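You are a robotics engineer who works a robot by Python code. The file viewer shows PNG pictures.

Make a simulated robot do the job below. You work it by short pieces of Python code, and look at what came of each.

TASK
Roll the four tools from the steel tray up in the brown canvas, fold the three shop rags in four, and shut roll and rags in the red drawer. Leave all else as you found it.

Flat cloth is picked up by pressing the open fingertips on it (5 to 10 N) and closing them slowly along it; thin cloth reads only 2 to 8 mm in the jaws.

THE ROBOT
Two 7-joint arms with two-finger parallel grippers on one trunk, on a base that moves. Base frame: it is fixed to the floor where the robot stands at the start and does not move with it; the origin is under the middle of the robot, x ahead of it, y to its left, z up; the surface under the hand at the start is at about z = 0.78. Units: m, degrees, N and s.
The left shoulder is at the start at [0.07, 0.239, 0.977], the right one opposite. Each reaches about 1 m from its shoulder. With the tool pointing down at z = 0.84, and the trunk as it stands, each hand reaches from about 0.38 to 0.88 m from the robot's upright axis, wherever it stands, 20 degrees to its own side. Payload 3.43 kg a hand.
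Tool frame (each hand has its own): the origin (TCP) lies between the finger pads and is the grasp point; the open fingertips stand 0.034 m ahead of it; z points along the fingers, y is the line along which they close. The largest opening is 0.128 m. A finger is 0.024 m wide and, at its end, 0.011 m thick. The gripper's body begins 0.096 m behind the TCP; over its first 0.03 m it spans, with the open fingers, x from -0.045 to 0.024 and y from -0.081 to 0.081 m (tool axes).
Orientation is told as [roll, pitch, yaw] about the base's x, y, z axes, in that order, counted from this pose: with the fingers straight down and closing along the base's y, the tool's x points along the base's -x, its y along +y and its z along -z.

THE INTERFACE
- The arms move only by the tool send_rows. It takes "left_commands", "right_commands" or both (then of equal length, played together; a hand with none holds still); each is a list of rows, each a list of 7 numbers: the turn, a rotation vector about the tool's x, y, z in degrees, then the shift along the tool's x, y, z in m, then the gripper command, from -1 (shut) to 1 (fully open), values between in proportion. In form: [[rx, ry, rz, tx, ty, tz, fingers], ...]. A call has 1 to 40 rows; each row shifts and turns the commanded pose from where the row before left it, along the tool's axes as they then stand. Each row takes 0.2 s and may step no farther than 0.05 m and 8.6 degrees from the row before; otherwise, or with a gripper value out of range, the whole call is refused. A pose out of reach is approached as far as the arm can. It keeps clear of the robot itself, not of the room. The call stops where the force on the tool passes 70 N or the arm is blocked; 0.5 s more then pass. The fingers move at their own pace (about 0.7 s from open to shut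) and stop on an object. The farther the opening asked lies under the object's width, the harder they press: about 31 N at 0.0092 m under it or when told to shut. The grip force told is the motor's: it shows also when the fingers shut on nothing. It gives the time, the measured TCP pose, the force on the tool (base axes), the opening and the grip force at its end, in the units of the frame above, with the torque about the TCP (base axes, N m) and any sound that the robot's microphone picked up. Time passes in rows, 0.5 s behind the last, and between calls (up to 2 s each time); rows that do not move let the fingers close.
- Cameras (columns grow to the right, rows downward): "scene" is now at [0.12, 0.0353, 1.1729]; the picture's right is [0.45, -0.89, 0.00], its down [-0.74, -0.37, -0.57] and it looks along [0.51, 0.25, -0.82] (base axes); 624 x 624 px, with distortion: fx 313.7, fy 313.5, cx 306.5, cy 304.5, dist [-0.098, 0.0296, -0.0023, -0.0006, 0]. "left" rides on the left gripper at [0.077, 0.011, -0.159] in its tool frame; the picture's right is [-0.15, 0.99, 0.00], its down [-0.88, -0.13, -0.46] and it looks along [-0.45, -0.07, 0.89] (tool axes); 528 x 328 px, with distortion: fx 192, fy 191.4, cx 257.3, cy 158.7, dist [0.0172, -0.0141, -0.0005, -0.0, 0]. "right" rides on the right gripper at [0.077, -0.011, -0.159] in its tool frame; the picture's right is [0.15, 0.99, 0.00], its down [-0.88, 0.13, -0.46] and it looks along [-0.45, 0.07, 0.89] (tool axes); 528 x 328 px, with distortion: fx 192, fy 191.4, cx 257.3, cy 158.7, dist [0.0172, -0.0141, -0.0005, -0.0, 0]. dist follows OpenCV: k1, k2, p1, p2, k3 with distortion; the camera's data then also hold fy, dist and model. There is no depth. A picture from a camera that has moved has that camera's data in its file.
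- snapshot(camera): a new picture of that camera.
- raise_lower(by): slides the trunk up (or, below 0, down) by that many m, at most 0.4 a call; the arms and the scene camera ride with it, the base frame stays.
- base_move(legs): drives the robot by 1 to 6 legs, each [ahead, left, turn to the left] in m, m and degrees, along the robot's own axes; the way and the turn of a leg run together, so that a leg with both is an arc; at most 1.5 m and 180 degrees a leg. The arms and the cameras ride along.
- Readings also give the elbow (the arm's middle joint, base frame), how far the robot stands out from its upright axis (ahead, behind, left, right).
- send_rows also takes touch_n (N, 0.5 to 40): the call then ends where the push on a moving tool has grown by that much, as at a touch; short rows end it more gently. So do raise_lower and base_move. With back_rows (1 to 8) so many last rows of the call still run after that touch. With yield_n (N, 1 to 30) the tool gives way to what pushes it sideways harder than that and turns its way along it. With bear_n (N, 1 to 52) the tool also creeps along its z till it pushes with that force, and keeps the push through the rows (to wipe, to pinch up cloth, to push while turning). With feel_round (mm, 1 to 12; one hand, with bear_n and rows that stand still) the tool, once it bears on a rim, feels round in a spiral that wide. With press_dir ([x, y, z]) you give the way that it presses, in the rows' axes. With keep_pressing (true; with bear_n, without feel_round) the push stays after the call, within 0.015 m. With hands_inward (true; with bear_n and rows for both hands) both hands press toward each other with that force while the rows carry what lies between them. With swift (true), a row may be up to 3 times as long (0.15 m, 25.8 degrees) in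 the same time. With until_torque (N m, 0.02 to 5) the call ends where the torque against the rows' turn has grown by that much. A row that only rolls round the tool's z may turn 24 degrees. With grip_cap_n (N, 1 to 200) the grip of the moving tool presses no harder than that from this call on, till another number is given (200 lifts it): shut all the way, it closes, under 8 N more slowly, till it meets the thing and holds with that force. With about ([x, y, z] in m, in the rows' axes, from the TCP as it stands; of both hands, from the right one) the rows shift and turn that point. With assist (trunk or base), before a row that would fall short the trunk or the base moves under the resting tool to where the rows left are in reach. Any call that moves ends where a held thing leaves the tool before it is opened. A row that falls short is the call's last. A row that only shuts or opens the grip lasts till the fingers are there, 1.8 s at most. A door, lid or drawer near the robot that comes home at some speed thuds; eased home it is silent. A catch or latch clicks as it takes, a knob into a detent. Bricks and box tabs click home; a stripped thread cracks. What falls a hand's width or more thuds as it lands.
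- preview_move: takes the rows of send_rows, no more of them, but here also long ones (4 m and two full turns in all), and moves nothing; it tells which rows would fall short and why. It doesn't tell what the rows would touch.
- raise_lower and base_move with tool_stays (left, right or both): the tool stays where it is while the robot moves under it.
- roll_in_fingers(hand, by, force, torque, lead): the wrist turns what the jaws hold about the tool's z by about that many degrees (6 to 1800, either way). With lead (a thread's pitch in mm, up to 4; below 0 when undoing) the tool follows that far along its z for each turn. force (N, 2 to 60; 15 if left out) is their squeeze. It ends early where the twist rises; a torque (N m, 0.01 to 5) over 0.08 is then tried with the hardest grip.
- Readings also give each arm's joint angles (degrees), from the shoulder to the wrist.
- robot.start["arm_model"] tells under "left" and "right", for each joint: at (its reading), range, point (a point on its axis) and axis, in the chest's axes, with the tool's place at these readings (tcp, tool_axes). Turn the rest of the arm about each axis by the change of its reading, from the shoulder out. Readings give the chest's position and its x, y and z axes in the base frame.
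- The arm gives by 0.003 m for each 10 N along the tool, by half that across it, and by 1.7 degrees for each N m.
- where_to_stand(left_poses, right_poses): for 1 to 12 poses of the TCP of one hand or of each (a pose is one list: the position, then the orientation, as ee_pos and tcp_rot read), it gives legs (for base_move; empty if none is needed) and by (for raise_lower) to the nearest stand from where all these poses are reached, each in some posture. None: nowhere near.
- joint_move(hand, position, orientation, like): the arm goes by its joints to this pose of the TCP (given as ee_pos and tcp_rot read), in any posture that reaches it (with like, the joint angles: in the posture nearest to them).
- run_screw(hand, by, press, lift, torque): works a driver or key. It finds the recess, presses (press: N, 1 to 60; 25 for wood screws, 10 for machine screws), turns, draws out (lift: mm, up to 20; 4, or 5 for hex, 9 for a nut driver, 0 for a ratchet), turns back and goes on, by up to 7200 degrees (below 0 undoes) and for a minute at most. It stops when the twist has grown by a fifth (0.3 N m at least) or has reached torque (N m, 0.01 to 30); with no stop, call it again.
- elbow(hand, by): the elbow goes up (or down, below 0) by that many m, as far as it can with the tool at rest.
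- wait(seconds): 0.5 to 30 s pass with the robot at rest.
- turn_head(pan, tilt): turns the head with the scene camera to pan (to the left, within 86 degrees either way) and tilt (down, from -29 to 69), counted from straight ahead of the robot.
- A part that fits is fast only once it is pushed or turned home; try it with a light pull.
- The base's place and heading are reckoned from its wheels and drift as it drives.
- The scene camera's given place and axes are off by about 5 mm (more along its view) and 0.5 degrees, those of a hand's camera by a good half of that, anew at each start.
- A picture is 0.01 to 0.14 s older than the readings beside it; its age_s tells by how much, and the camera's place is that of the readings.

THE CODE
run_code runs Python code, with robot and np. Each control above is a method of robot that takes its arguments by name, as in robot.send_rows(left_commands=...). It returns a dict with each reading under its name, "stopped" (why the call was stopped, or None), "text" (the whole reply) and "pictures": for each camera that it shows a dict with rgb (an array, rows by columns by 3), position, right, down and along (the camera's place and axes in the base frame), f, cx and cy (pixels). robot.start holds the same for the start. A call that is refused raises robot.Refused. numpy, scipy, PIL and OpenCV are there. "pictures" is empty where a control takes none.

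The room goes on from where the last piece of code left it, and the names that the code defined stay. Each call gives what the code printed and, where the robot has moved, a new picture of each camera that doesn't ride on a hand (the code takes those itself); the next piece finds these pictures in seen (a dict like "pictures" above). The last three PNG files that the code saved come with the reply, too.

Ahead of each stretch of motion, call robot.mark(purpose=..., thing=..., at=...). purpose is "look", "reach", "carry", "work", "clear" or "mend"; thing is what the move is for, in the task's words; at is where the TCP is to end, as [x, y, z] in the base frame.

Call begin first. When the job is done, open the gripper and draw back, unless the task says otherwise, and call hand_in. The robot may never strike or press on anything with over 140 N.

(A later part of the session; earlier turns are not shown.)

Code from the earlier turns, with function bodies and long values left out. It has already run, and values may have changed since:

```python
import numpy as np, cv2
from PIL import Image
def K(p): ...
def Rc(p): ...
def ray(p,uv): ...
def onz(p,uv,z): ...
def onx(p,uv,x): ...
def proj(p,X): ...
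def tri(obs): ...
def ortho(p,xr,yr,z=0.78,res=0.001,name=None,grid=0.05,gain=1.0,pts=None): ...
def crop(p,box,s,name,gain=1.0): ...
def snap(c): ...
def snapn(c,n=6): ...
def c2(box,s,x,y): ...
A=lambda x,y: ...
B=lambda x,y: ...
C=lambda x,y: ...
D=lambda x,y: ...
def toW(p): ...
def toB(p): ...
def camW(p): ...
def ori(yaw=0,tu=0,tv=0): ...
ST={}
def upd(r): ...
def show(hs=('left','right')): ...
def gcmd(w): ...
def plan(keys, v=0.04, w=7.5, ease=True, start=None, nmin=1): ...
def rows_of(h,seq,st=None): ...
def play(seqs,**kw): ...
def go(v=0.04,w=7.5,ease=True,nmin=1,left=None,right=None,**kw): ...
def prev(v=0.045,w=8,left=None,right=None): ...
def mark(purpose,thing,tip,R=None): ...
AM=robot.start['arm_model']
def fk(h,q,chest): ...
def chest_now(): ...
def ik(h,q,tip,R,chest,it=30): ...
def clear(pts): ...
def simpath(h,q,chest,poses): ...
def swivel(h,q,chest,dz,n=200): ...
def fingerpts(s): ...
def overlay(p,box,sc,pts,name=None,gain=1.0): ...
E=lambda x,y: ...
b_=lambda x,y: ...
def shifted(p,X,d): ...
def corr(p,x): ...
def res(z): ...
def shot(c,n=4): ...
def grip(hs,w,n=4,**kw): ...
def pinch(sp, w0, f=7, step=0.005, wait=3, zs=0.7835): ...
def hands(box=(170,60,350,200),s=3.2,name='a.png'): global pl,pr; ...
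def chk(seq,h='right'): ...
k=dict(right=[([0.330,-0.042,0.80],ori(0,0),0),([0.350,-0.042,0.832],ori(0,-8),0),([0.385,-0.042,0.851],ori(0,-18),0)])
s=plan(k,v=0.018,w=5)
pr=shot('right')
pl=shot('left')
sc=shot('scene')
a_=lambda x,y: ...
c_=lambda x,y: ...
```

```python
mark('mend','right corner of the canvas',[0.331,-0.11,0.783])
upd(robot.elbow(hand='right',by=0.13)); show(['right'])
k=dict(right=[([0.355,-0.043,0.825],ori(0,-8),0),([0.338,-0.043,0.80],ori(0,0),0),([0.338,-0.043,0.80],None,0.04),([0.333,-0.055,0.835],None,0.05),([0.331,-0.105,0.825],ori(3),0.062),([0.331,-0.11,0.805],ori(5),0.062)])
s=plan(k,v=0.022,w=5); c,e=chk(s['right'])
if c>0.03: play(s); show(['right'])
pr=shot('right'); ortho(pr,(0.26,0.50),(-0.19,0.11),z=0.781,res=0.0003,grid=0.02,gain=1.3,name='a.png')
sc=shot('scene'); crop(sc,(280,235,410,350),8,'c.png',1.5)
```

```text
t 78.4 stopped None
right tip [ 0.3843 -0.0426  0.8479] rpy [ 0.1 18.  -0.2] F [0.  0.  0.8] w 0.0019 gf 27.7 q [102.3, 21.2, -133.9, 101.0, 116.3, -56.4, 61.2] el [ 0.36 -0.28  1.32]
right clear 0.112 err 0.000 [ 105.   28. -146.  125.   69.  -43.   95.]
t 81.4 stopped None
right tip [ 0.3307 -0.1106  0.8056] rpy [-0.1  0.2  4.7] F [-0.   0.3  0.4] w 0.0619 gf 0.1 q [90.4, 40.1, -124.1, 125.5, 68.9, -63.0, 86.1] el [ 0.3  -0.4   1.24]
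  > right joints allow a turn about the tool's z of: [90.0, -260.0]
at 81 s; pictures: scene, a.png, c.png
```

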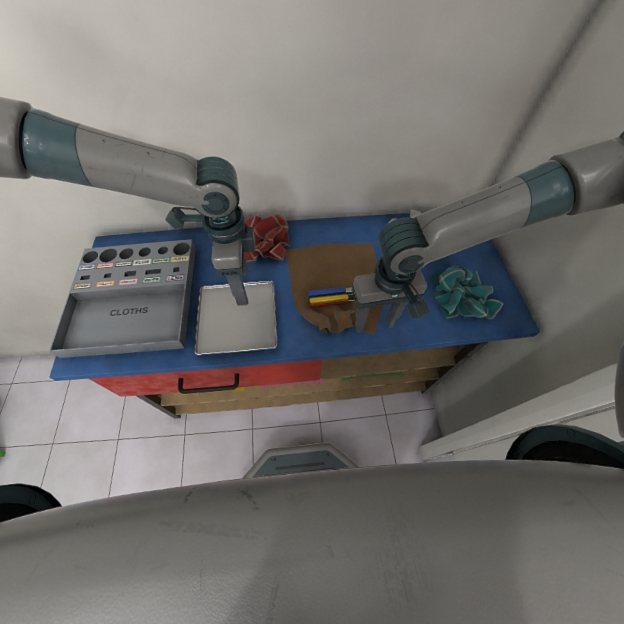

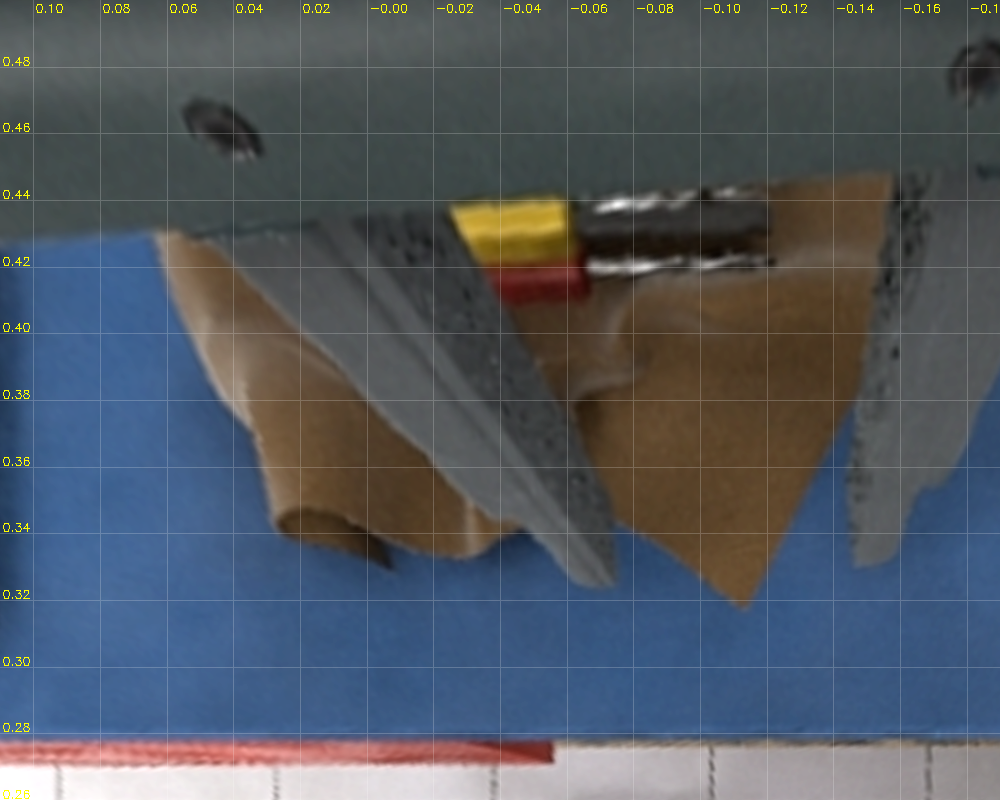

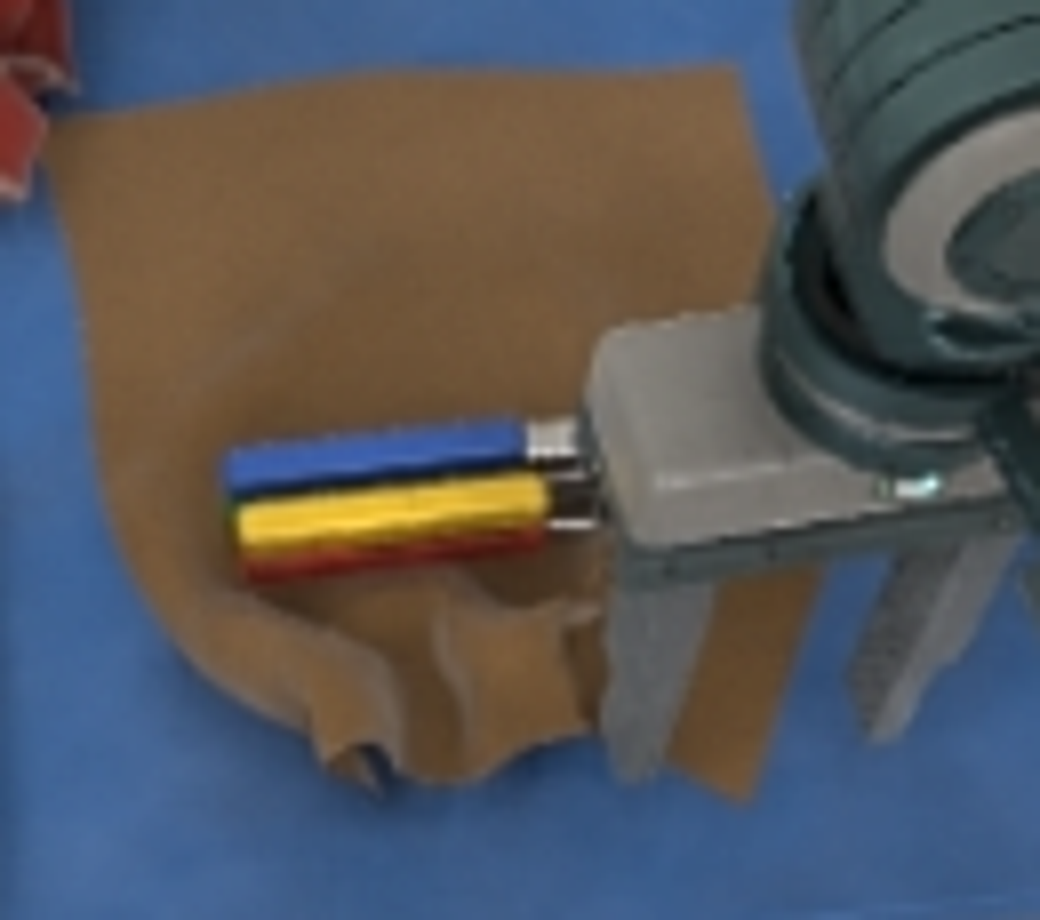

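```python
mark('work','right corner of the canvas',[0.331,-0.110,0.781])
pinch({'right':((0.3315,-0.110),ori(10),0)},0.056,f=7,step=0.007,wait=2)
pr=shot('right'); crop(pr,(150,60,370,200),5,'a.png',1.4)
```

```text
t 91.4 stopped None
right tip [ 0.3315 -0.1102  0.78  ] rpy [ 0.   0.  10.1] F [-0.5 -0.1  6.1] w 0.0023 gf 6.5 q [87.5, 39.4, -124.8, 123.3, 66.1, -61.5, 80.9] el [ 0.3  -0.4   1.22]
  > right joints allow a turn about the tool's z of: [100.0, -260.0]
at 91 s; pictures: scene, a.png
```

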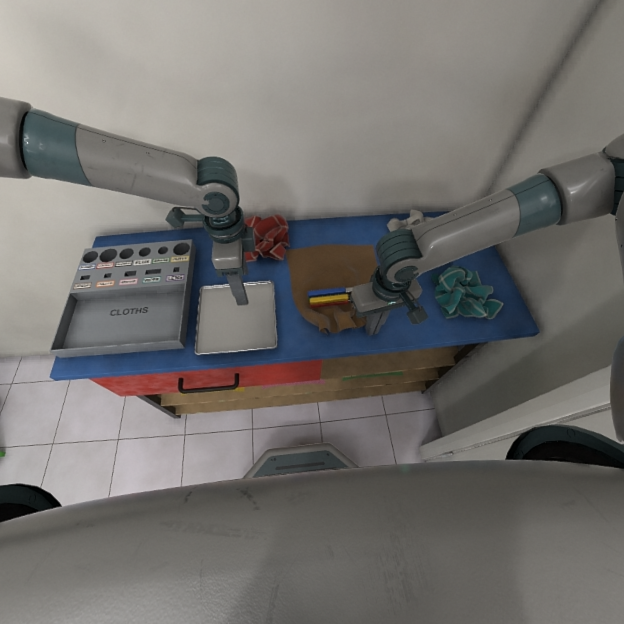

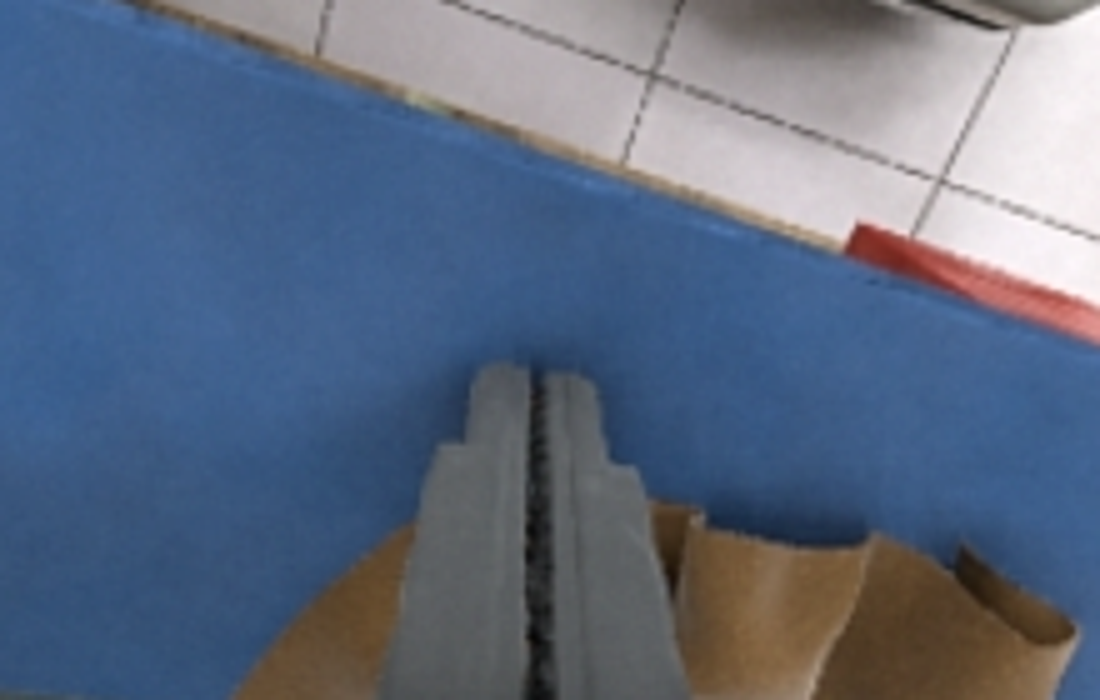

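```python
def clear(pts):
    P_=np.r_[np.linspace(pts[1],pts[3],12),np.linspace(pts[3],pts[5],10)]
    d1=np.hypot(np.maximum(P_[:,0]-0.13,0),np.maximum(P_[:,1]+0.425,0))-np.where((P_[:,0]<0.13)&(P_[:,1]<-0.425),np.minimum(0.13-P_[:,0],-0.425-P_[:,1]),0)
    return min(d1.min()-0.06,(P_[:,1]+0.54).min()-0.08,(0.72-P_[:,0]).min()-0.06)
def cl(): 
    c=clear(fk('right',ST['right']['q'],chest_now())[2]); print('clear now %.3f'%c,'stands out',ST['r']['stands out'],'chest',chest_now()[0]); return c
mark('reach','left corner of the canvas',[0.34,0.012,0.783])
upd(robot.elbow(hand='right',by=0.07)); show(['right']); cl()
k=dict(right=[([0.334,-0.113,0.795],ori(18),0),([0.345,-0.135,0.803],ori(55),0),([0.352,-0.148,0.805],ori(88),0)],
       left=[([0.40,0.16,0.865],ori(-78),0.07),([0.36,0.08,0.845],ori(-40),0.07),([0.338,0.018,0.822],ori(-10),0.066)])
s=plan(k,v=0.03,w=7); c,e=chk(s['right'])
if c>0.02: play(s); show(); cl()
pl=shot('left'); ortho(pl,(0.26,0.46),(-0.17,0.11),z=0.781,res=0.0003,grid=0.02,gain=1.4,name='a.png')
sc=shot('scene'); crop(sc,(280,235,410,350),8,'c.png',1.5)
```

```text
t 92.6 stopped None
right tip [ 0.3315 -0.11    0.78  ] rpy [-0.   0.1 10.1] F [-1.7 -1.1  6. ] w 0.0023 gf 6.7 q [99.4, 29.6, -143.1, 123.1, 66.3, -45.8, 89.5] el [ 0.34 -0.34  1.3 ]
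clear now 0.105 stands out [0.6, 0.3, 0.46, 0.52] chest [-0.1127  0.088   1.2593]
right clear 0.084 err 0.000 [ 105.   34. -146.  122.   73.  -43.    1.]
t 96.2 stopped None
left tip [0.3375 0.0178 0.8216] rpy [  0.3  -0.4 -10.2] F [0. 0. 0.] w 0.0669 gf 0.0 q [87.3, 3.3, -114.0, 106.1, 79.4, -67.9, 95.0] el [0.38 0.33 1.23]
right tip [ 0.3515 -0.1484  0.8021] rpy [ 0.1 -0.1 87.8] F [-0.1  0.1  0.2] w 0.0023 gf 6.8 q [91.4, 44.3, -125.5, 122.0, 70.7, -60.7, -4.9] el [ 0.28 -0.43  1.25]
  > left joints allow a turn about the tool's z of: [260.0, -80.0]
  > right joints allow a turn about the tool's z of: [180.0, -170.0]
clear now 0.027 stands out [0.57, 0.3, 0.31, 0.6] chest [-0.1123  0.0863  1.2599]
at 96 s; pictures: scene, a.png, c.png
```

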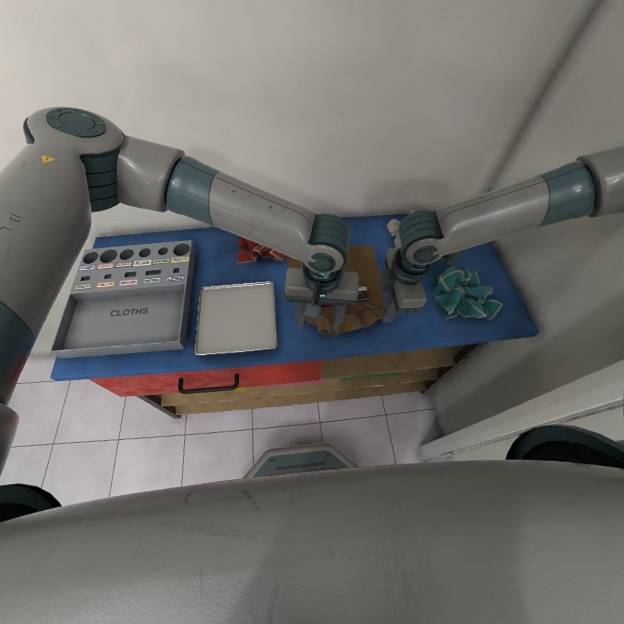

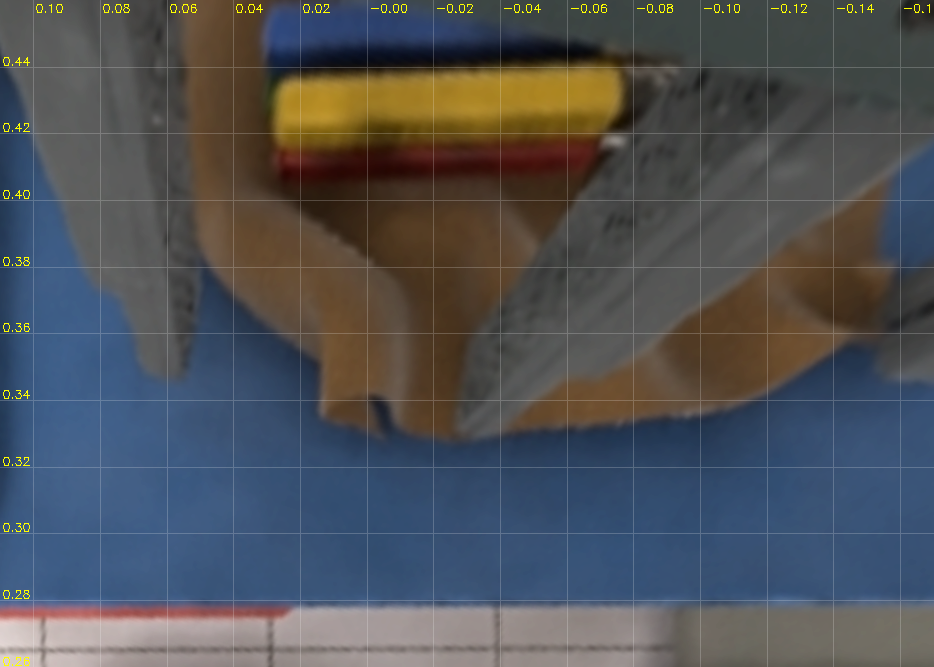

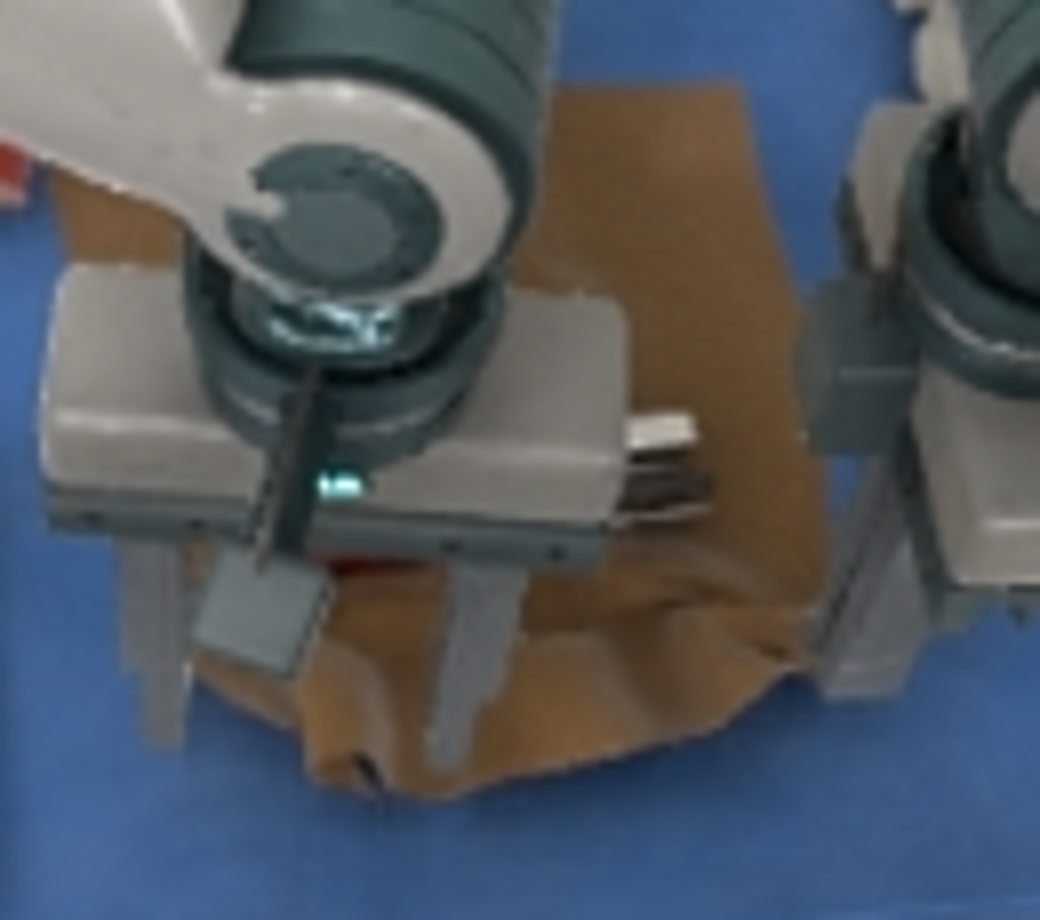

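```python
AM['right']['range'][2]=[-124,124]
pl=shot('left',8); crop(pl,(215,90,315,180),11,'a.png',1.7)
pr=shot('right',8); crop(pr,(190,100,330,220),8,'b.png',1.6)
```

```text
at 96 s; pictures: a.png, b.png
```

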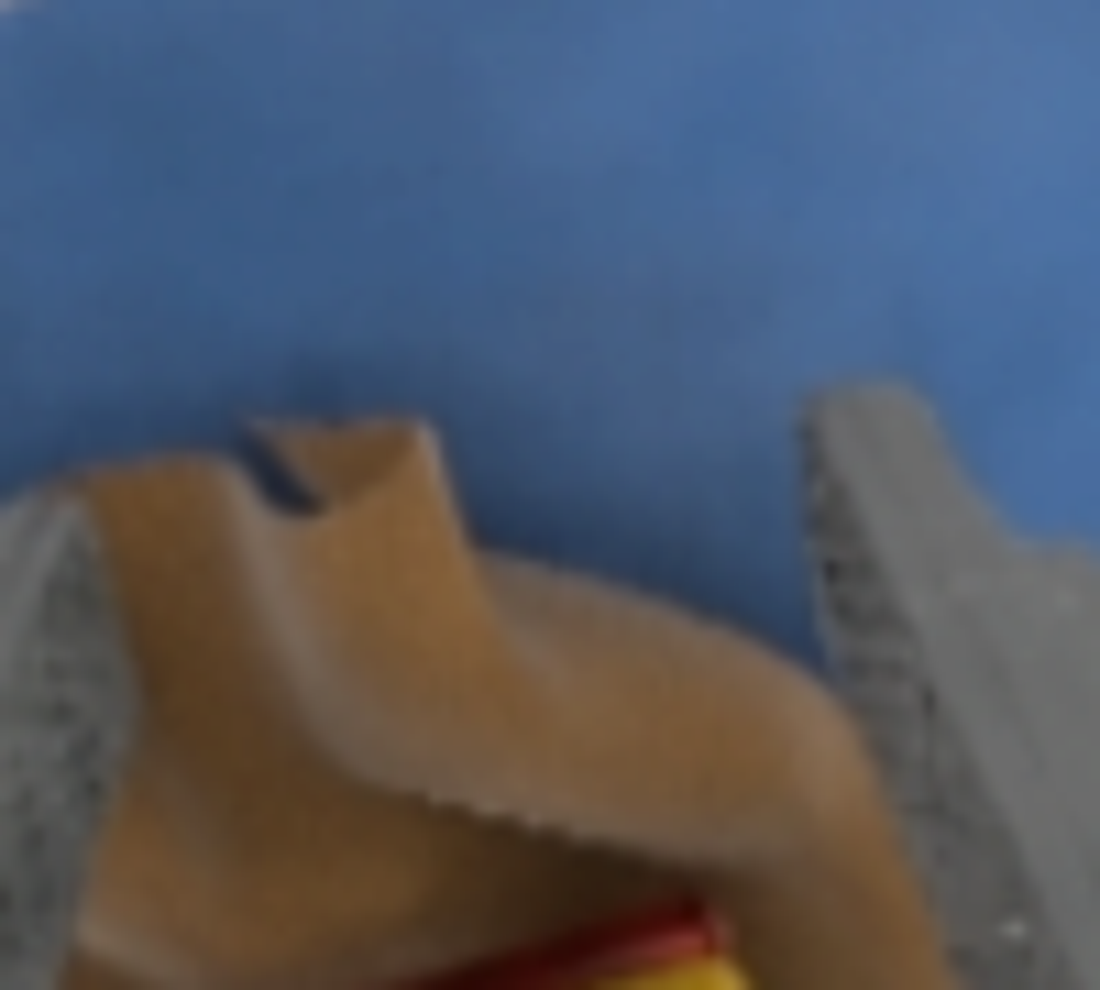

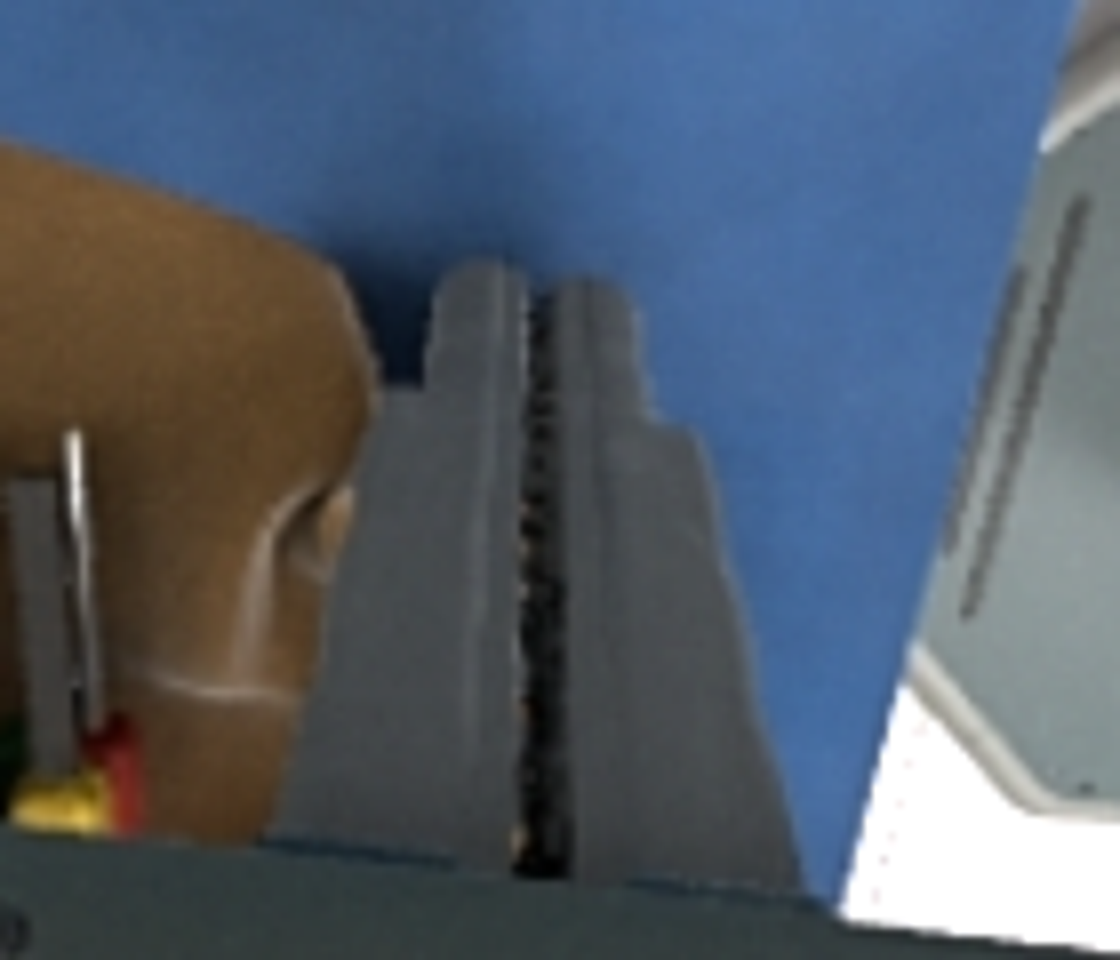

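```python
mark('work','left corner of the canvas',[0.34,0.0,0.781])
go(left=[([0.3395,0.011,0.803],ori(0),0.042)],v=0.015,w=5)
pinch({'left':((0.3395,0.011),ori(0),-0.5)},0.042,f=5,step=0.007,wait=1)
pl=shot('left'); crop(pl,(150,60,370,200),5,'a.png',1.5)
```

```text
t 100.8 stopped None
left tip [0.3389 0.002  0.7821] rpy [ 0.4  0.  -0.1] F [0.3 2.7 4.8] w 0.0106 gf 30.7 q [82.4, 1.0, -114.6, 100.4, 77.0, -67.8, 103.2] el [0.37 0.31 1.19]
  > left joints allow a turn about the tool's z of: [270.0, -70.0]
at 101 s; pictures: scene, a.png
```

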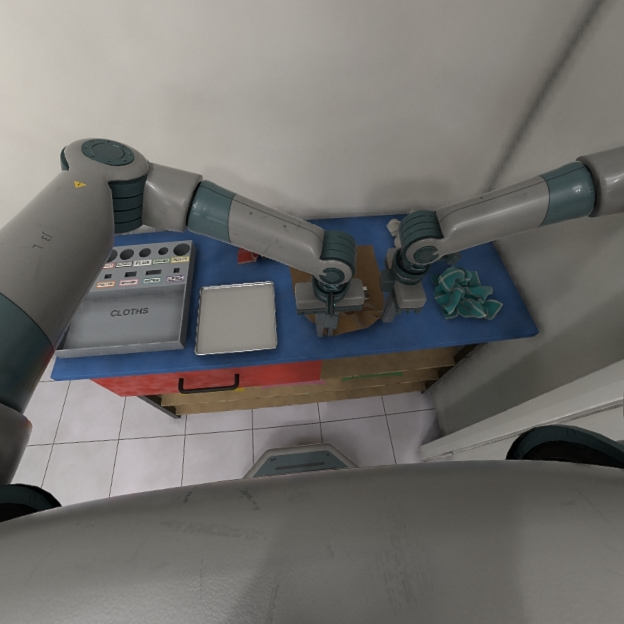

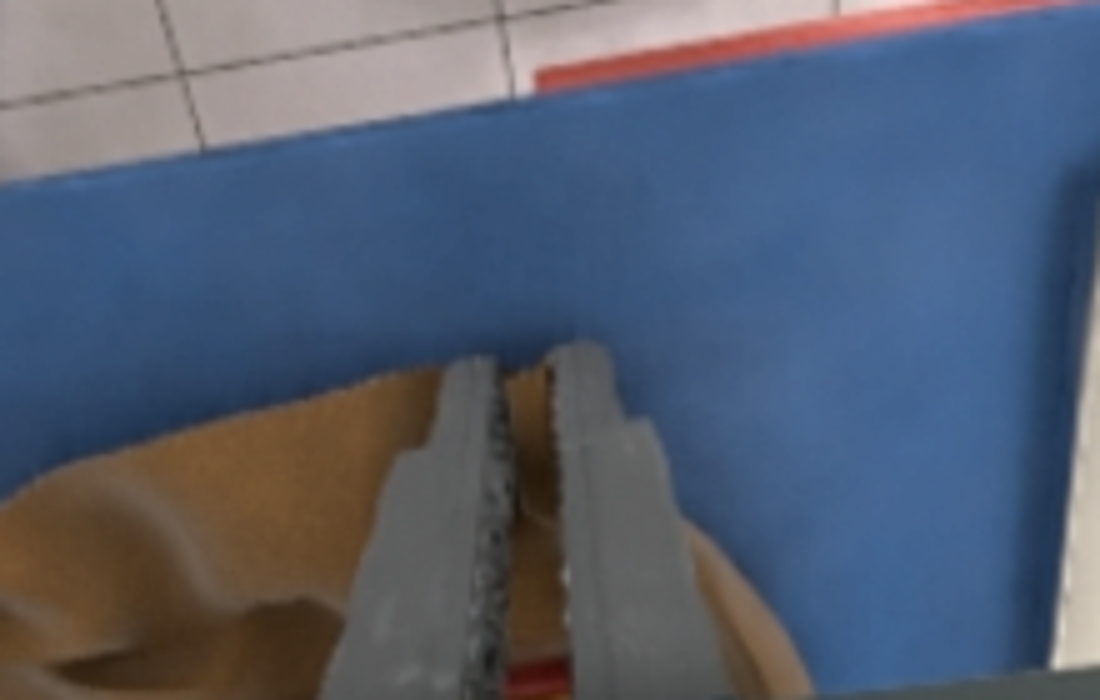

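```python
mark('work','canvas flap over the tools',[0.456,0.04,0.797])
k=dict(left=[([0.341,0.012,0.80],ori(-5),0),([0.358,0.036,0.828],ori(-15,-5),0),([0.395,0.042,0.855],ori(-20,-12),0),([0.428,0.042,0.85],ori(-20,-18),0)],
       right=[([0.352,-0.148,0.806],ori(88),0),([0.364,-0.149,0.828],ori(88,-5),0),([0.397,-0.15,0.853],ori(88,-12),0),([0.428,-0.15,0.848],ori(88,-18),0)])
s=plan(k,v=0.018,w=5); c,e=chk(s['right']); chk(s['left'],'left')
if c>0.02: play(s); show(); cl()
hands((150,60,370,220),2.8)
sc=shot('scene'); crop(sc,(280,235,410,350),8,'c.png',1.5)
```

```text
right clear 0.025 err 0.000 [  92.   36. -118.   93.  106.  -74.  -37.]
left clear 0.149 err 0.000 [  85.    5. -107.   76.  106.  -78.   47.]
t 103.3 stopped None
left tip [0.428  0.0396 0.8501] rpy [ -7.1  16.8 -21.2] F [-0.7 -5.1  0.3] w 0.011 gf 31.3 q [84.7, 5.5, -106.0, 77.1, 106.0, -78.3, 47.6] el [0.38 0.34 1.21]
right tip [ 0.4278 -0.1478  0.8499] rpy [18.   0.  88.1] F [-0.4  4.9  1.4] w 0.0023 gf 7.1 q [93.9, 36.5, -120.2, 94.4, 107.1, -72.1, -37.3] el [ 0.32 -0.38  1.27]
  > left joints allow a turn about the tool's z of: [220.0, -130.0]
  > right joints allow a turn about the tool's z of: [220.0, -130.0]
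clear now 0.076 stands out [0.69, 0.3, 0.32, 0.56] chest [-0.1115  0.0864  1.2588]
at 104 s; pictures: scene, a.png, c.png
```

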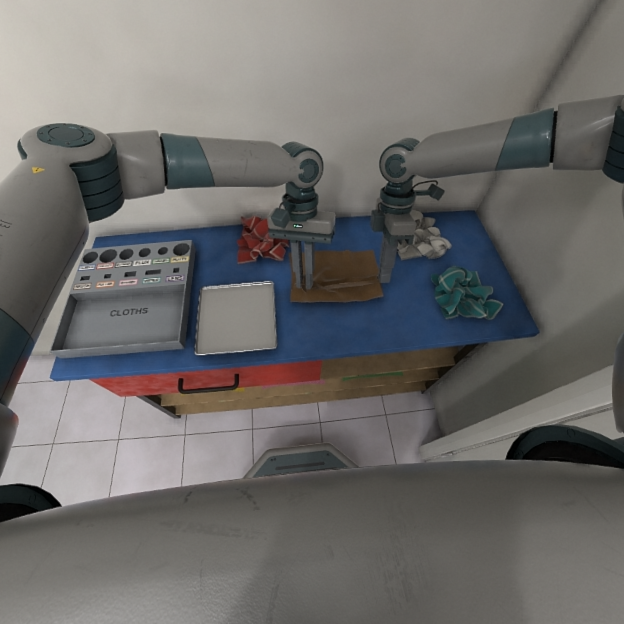

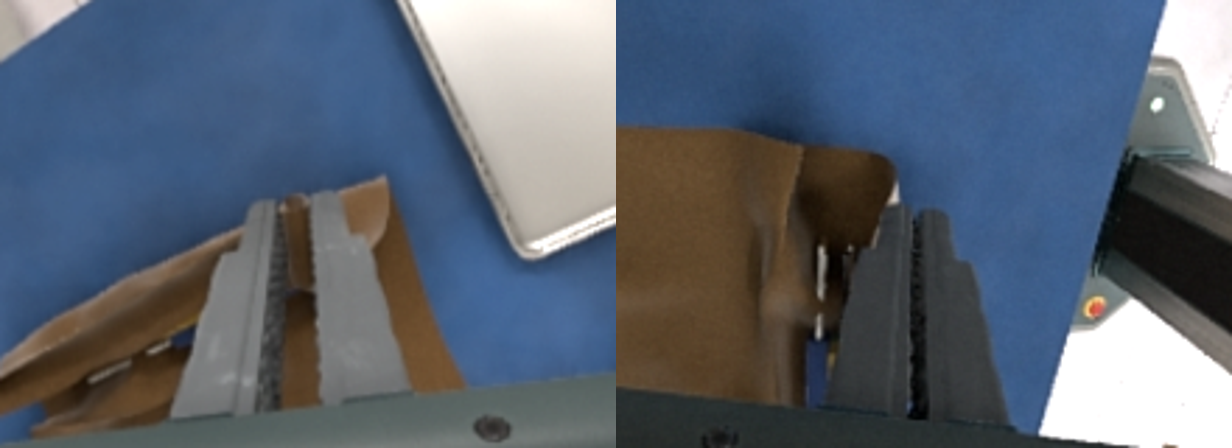

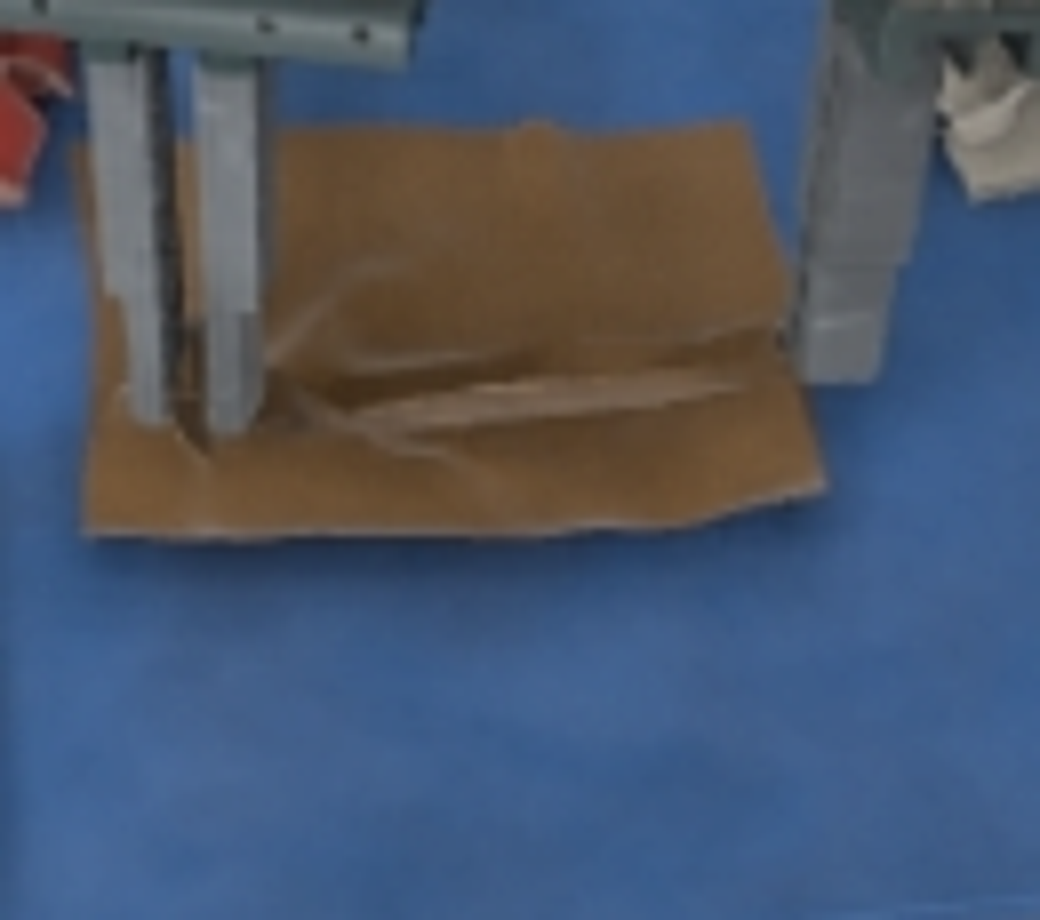

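```python
a=ortho(pr,(0.36,0.62),(-0.2,0.0),z=0.79,res=0.0003,grid=0.02,gain=1.5,name='a.png')
b=ortho(pl,(0.36,0.58),(-0.18,0.1),z=0.80,res=0.0003,grid=0.02,gain=1.6,name='b.png')
crop(pr,(180,90,290,210),9,'c.png',2.0)
```

```text
at 104 s; pictures: a.png, b.png, c.png
```

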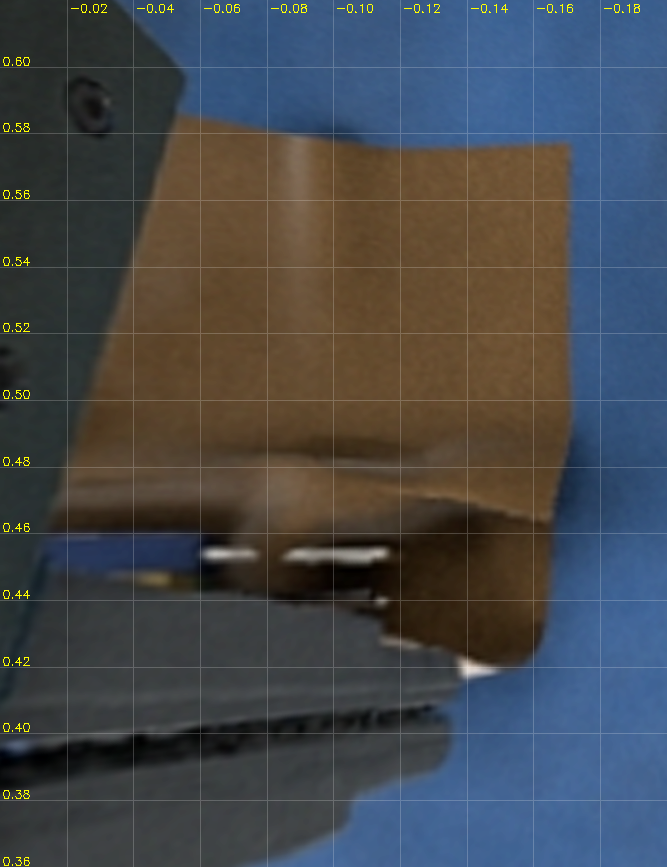

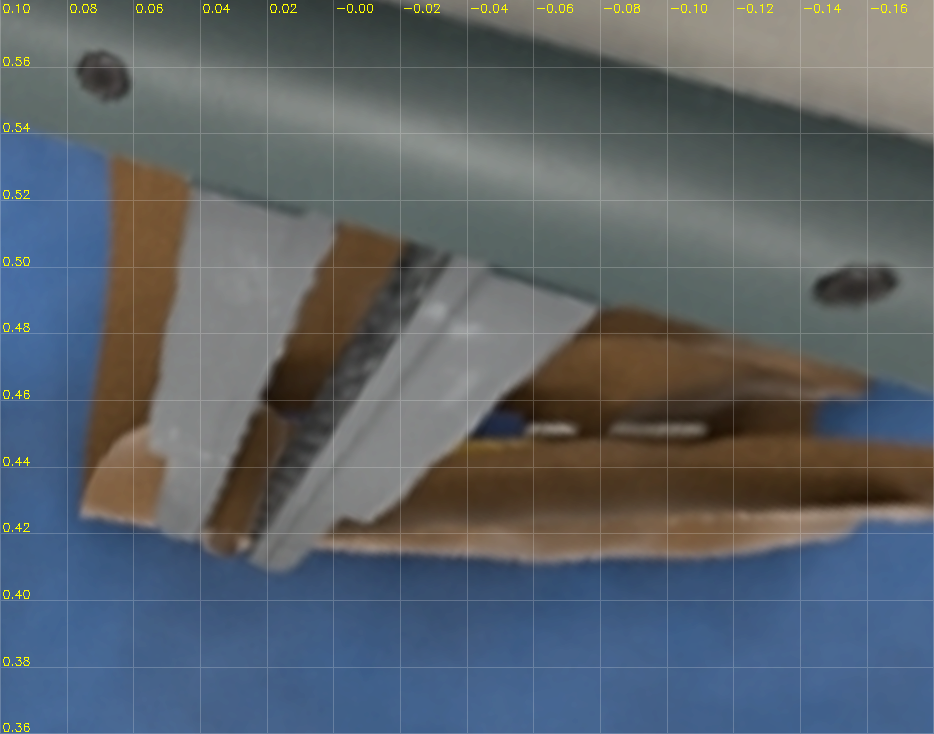

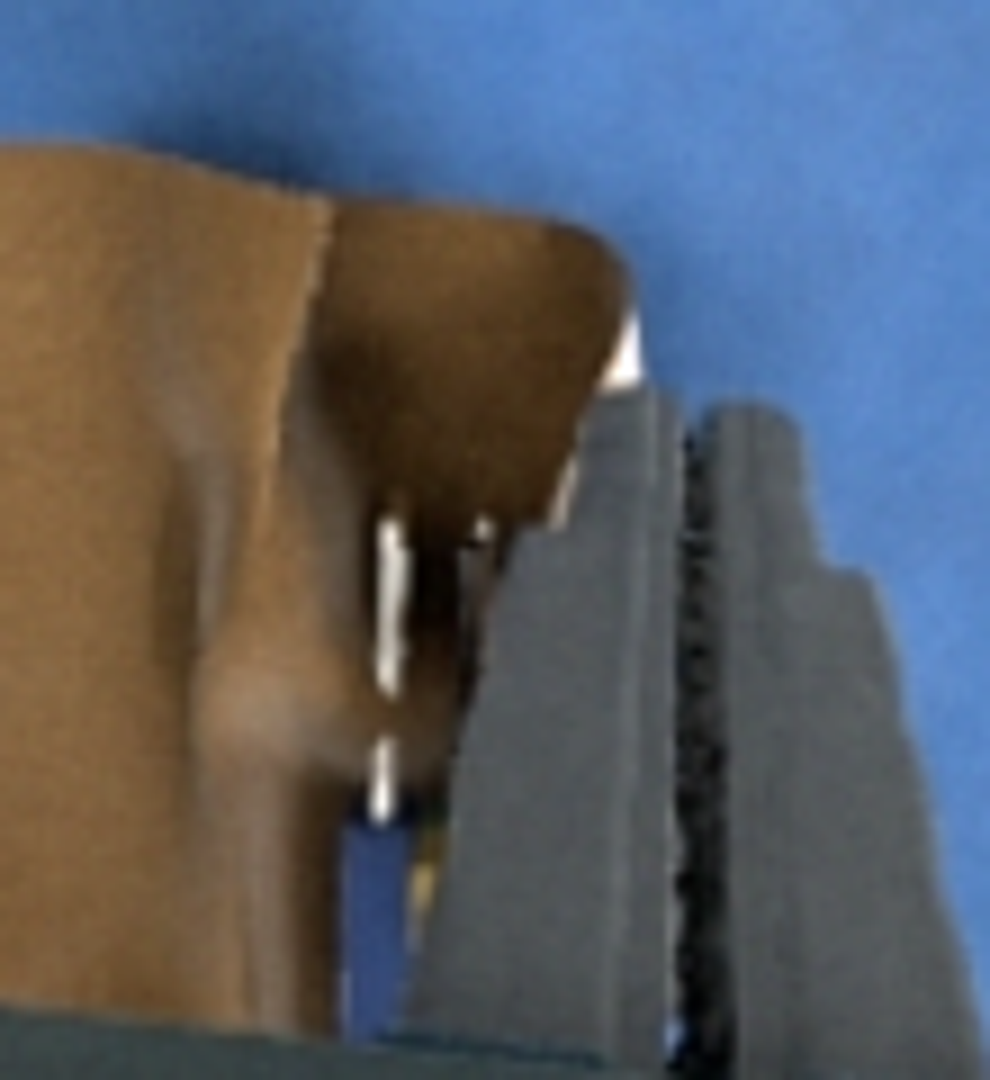

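```python
k=dict(left=[([0.452,0.039,0.843],ori(-20,-22),0),([0.473,0.039,0.82],ori(-20,-25),0),([0.477,0.039,0.798],ori(-20,-25),0)],
       right=[([0.452,-0.144,0.843],ori(88,-22),0),([0.473,-0.144,0.82],ori(88,-25),0),([0.477,-0.144,0.798],ori(88,-25),0)])
s=plan(k,v=0.014,w=5); c,e=chk(s['right']); c2_,e2=chk(s['left'],'left')
if c>0.02 and e2<0.002: play(s); show(); cl()
hands((150,60,370,220),2.8)
sc=shot('scene'); crop(sc,(280,235,410,350),8,'c.png',1.5)
```

```text
right clear 0.069 err 0.000 [  85.   26. -119.   69.  114.  -79.  -52.]
left clear 0.069 err 0.000 [  77.   -4. -106.   46.  110.  -87.   27.]
t 108.2 stopped None
left tip [0.4792 0.0401 0.8017] rpy [ -9.2  23.6 -21.9] F [ 1.2 -1.8 10.5] w 0.0114 gf 31.3 q [77.1, -4.0, -104.3, 45.8, 109.1, -87.9, 27.6] el [0.36 0.27 1.16]
right tip [ 0.4773 -0.1451  0.7972] rpy [24.8  1.1 88.3] F [0.1 2.9 1.2] w 0.0023 gf 6.5 q [84.7, 27.1, -117.2, 69.7, 112.5, -79.9, -51.3] el [ 0.35 -0.32  1.21]
  > left joints allow a turn about the tool's z of: [200.0, -150.0]
  > right joints allow a turn about the tool's z of: [230.0, -120.0]
clear now 0.072 stands out [0.78, 0.3, 0.3, 0.5] chest [-0.112   0.0869  1.259 ]
at 108 s; pictures: scene, a.png, c.png
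```

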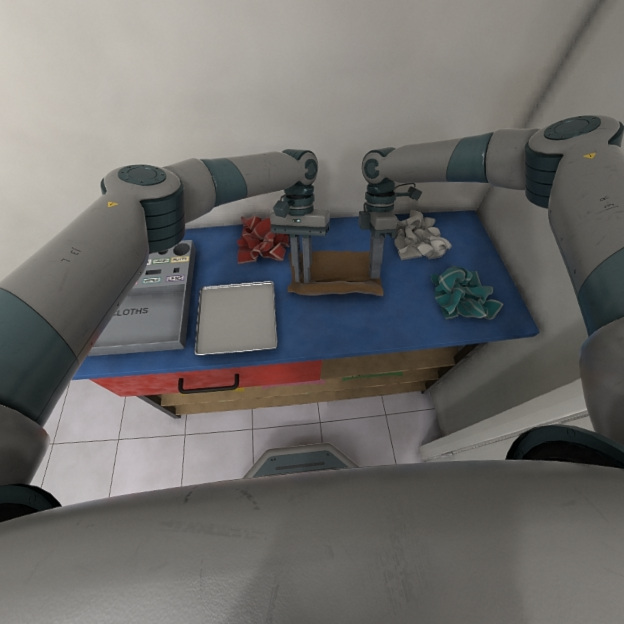

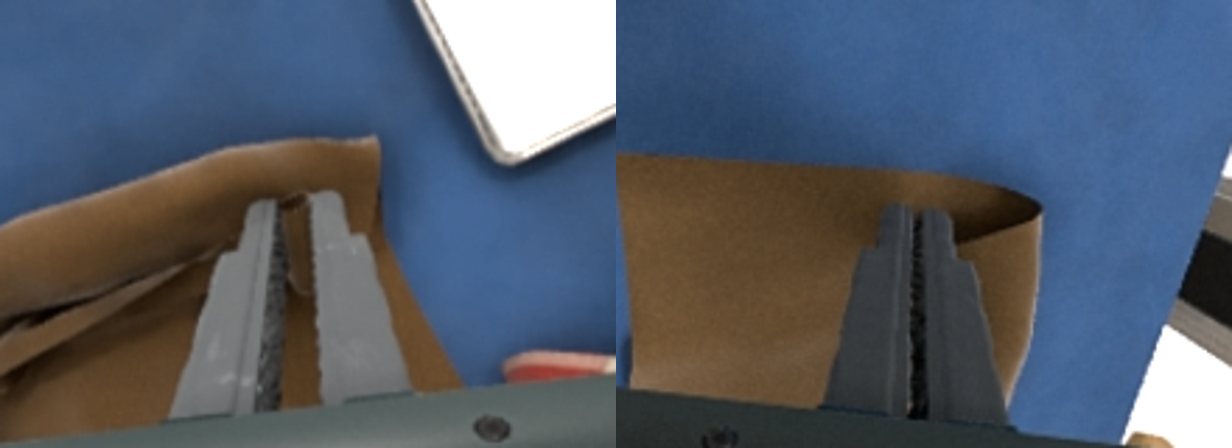

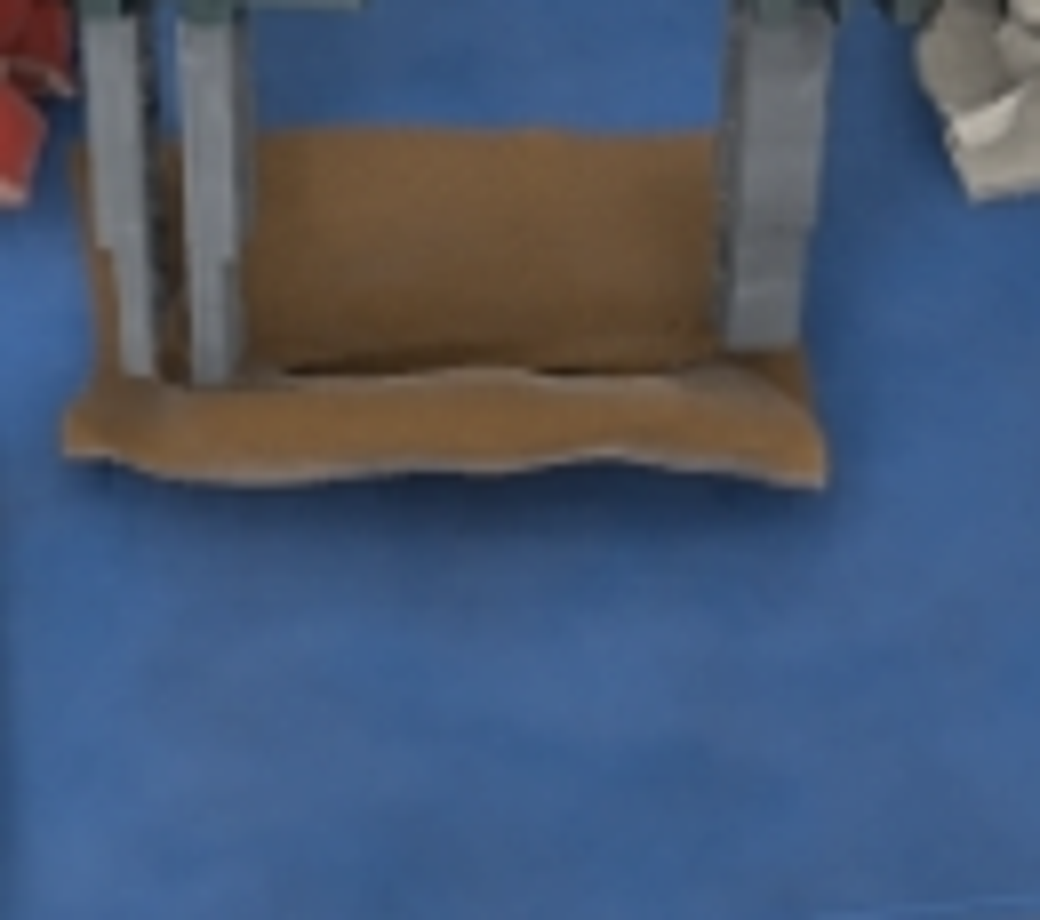

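```python
mark('clear','canvas flap',[0.55,0.09,0.86])
k=dict(left=[([0.478,0.041,0.807],None,0),([0.478,0.052,0.808],None,0.035),([0.495,0.06,0.845],None,0.04),([0.54,0.085,0.87],ori(-70,0),0.056)],
       right=[([0.478,-0.145,0.798],None,0),([0.486,-0.147,0.80],None,0.025),([0.50,-0.16,0.84],None,0.035),([0.54,-0.18,0.87],ori(80,0),0.056)])
s=plan(k,v=0.02,w=7); c,e=chk(s['right']); c2_,e2=chk(s['left'],'left')
if c>0.02 and e2<0.002: play(s); show(); cl()
pl=shot('left');pr=shot('right')
a=ortho(pl,(0.38,0.64),(-0.08,0.12),z=0.785,res=0.0004,grid=0.02,gain=1.5); b=ortho(pr,(0.38,0.64),(-0.21,0.0),z=0.785,res=0.0004,grid=0.02,gain=1.4)
Image.fromarray(np.hstack([a,b])).save('a.png')
hands((130,90,390,220),2.4,'b.png')
sc=shot('scene'); crop(sc,(275,225,405,320),8,'c.png',1.5)
```

```text
right clear 0.043 err 0.000 [  96.   37. -119.   89.   96.  -65.  -31.]
left clear 0.044 err 0.000 [  87.   10. -105.   76.   91.  -74.   -4.]
t 111.5 stopped None
left tip [0.5379 0.086  0.8654] rpy [  0.4   0.3 -70. ] F [-0.2 -0.3 -0.2] w 0.0555 gf 0.1 q [87.7, 9.7, -106.0, 77.5, 90.7, -73.7, -2.2] el [0.38 0.37 1.23]
right tip [ 0.5399 -0.1809  0.8697] rpy [ 0.   0.2 80.1] F [-0.1  0.2  0.2] w 0.0543 gf 0.1 q [96.9, 37.7, -120.0, 89.5, 95.8, -64.5, -30.7] el [ 0.31 -0.39  1.29]
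  > left joints allow a turn about the tool's z of: [160.0, -170.0]
  > right joints allow a turn about the tool's z of: [210.0, -140.0]
clear now 0.068 stands out [0.72, 0.3, 0.36, 0.57] chest [-0.1114  0.0868  1.2591]
at 111 s; pictures: scene, a.png, b.png, c.png
```

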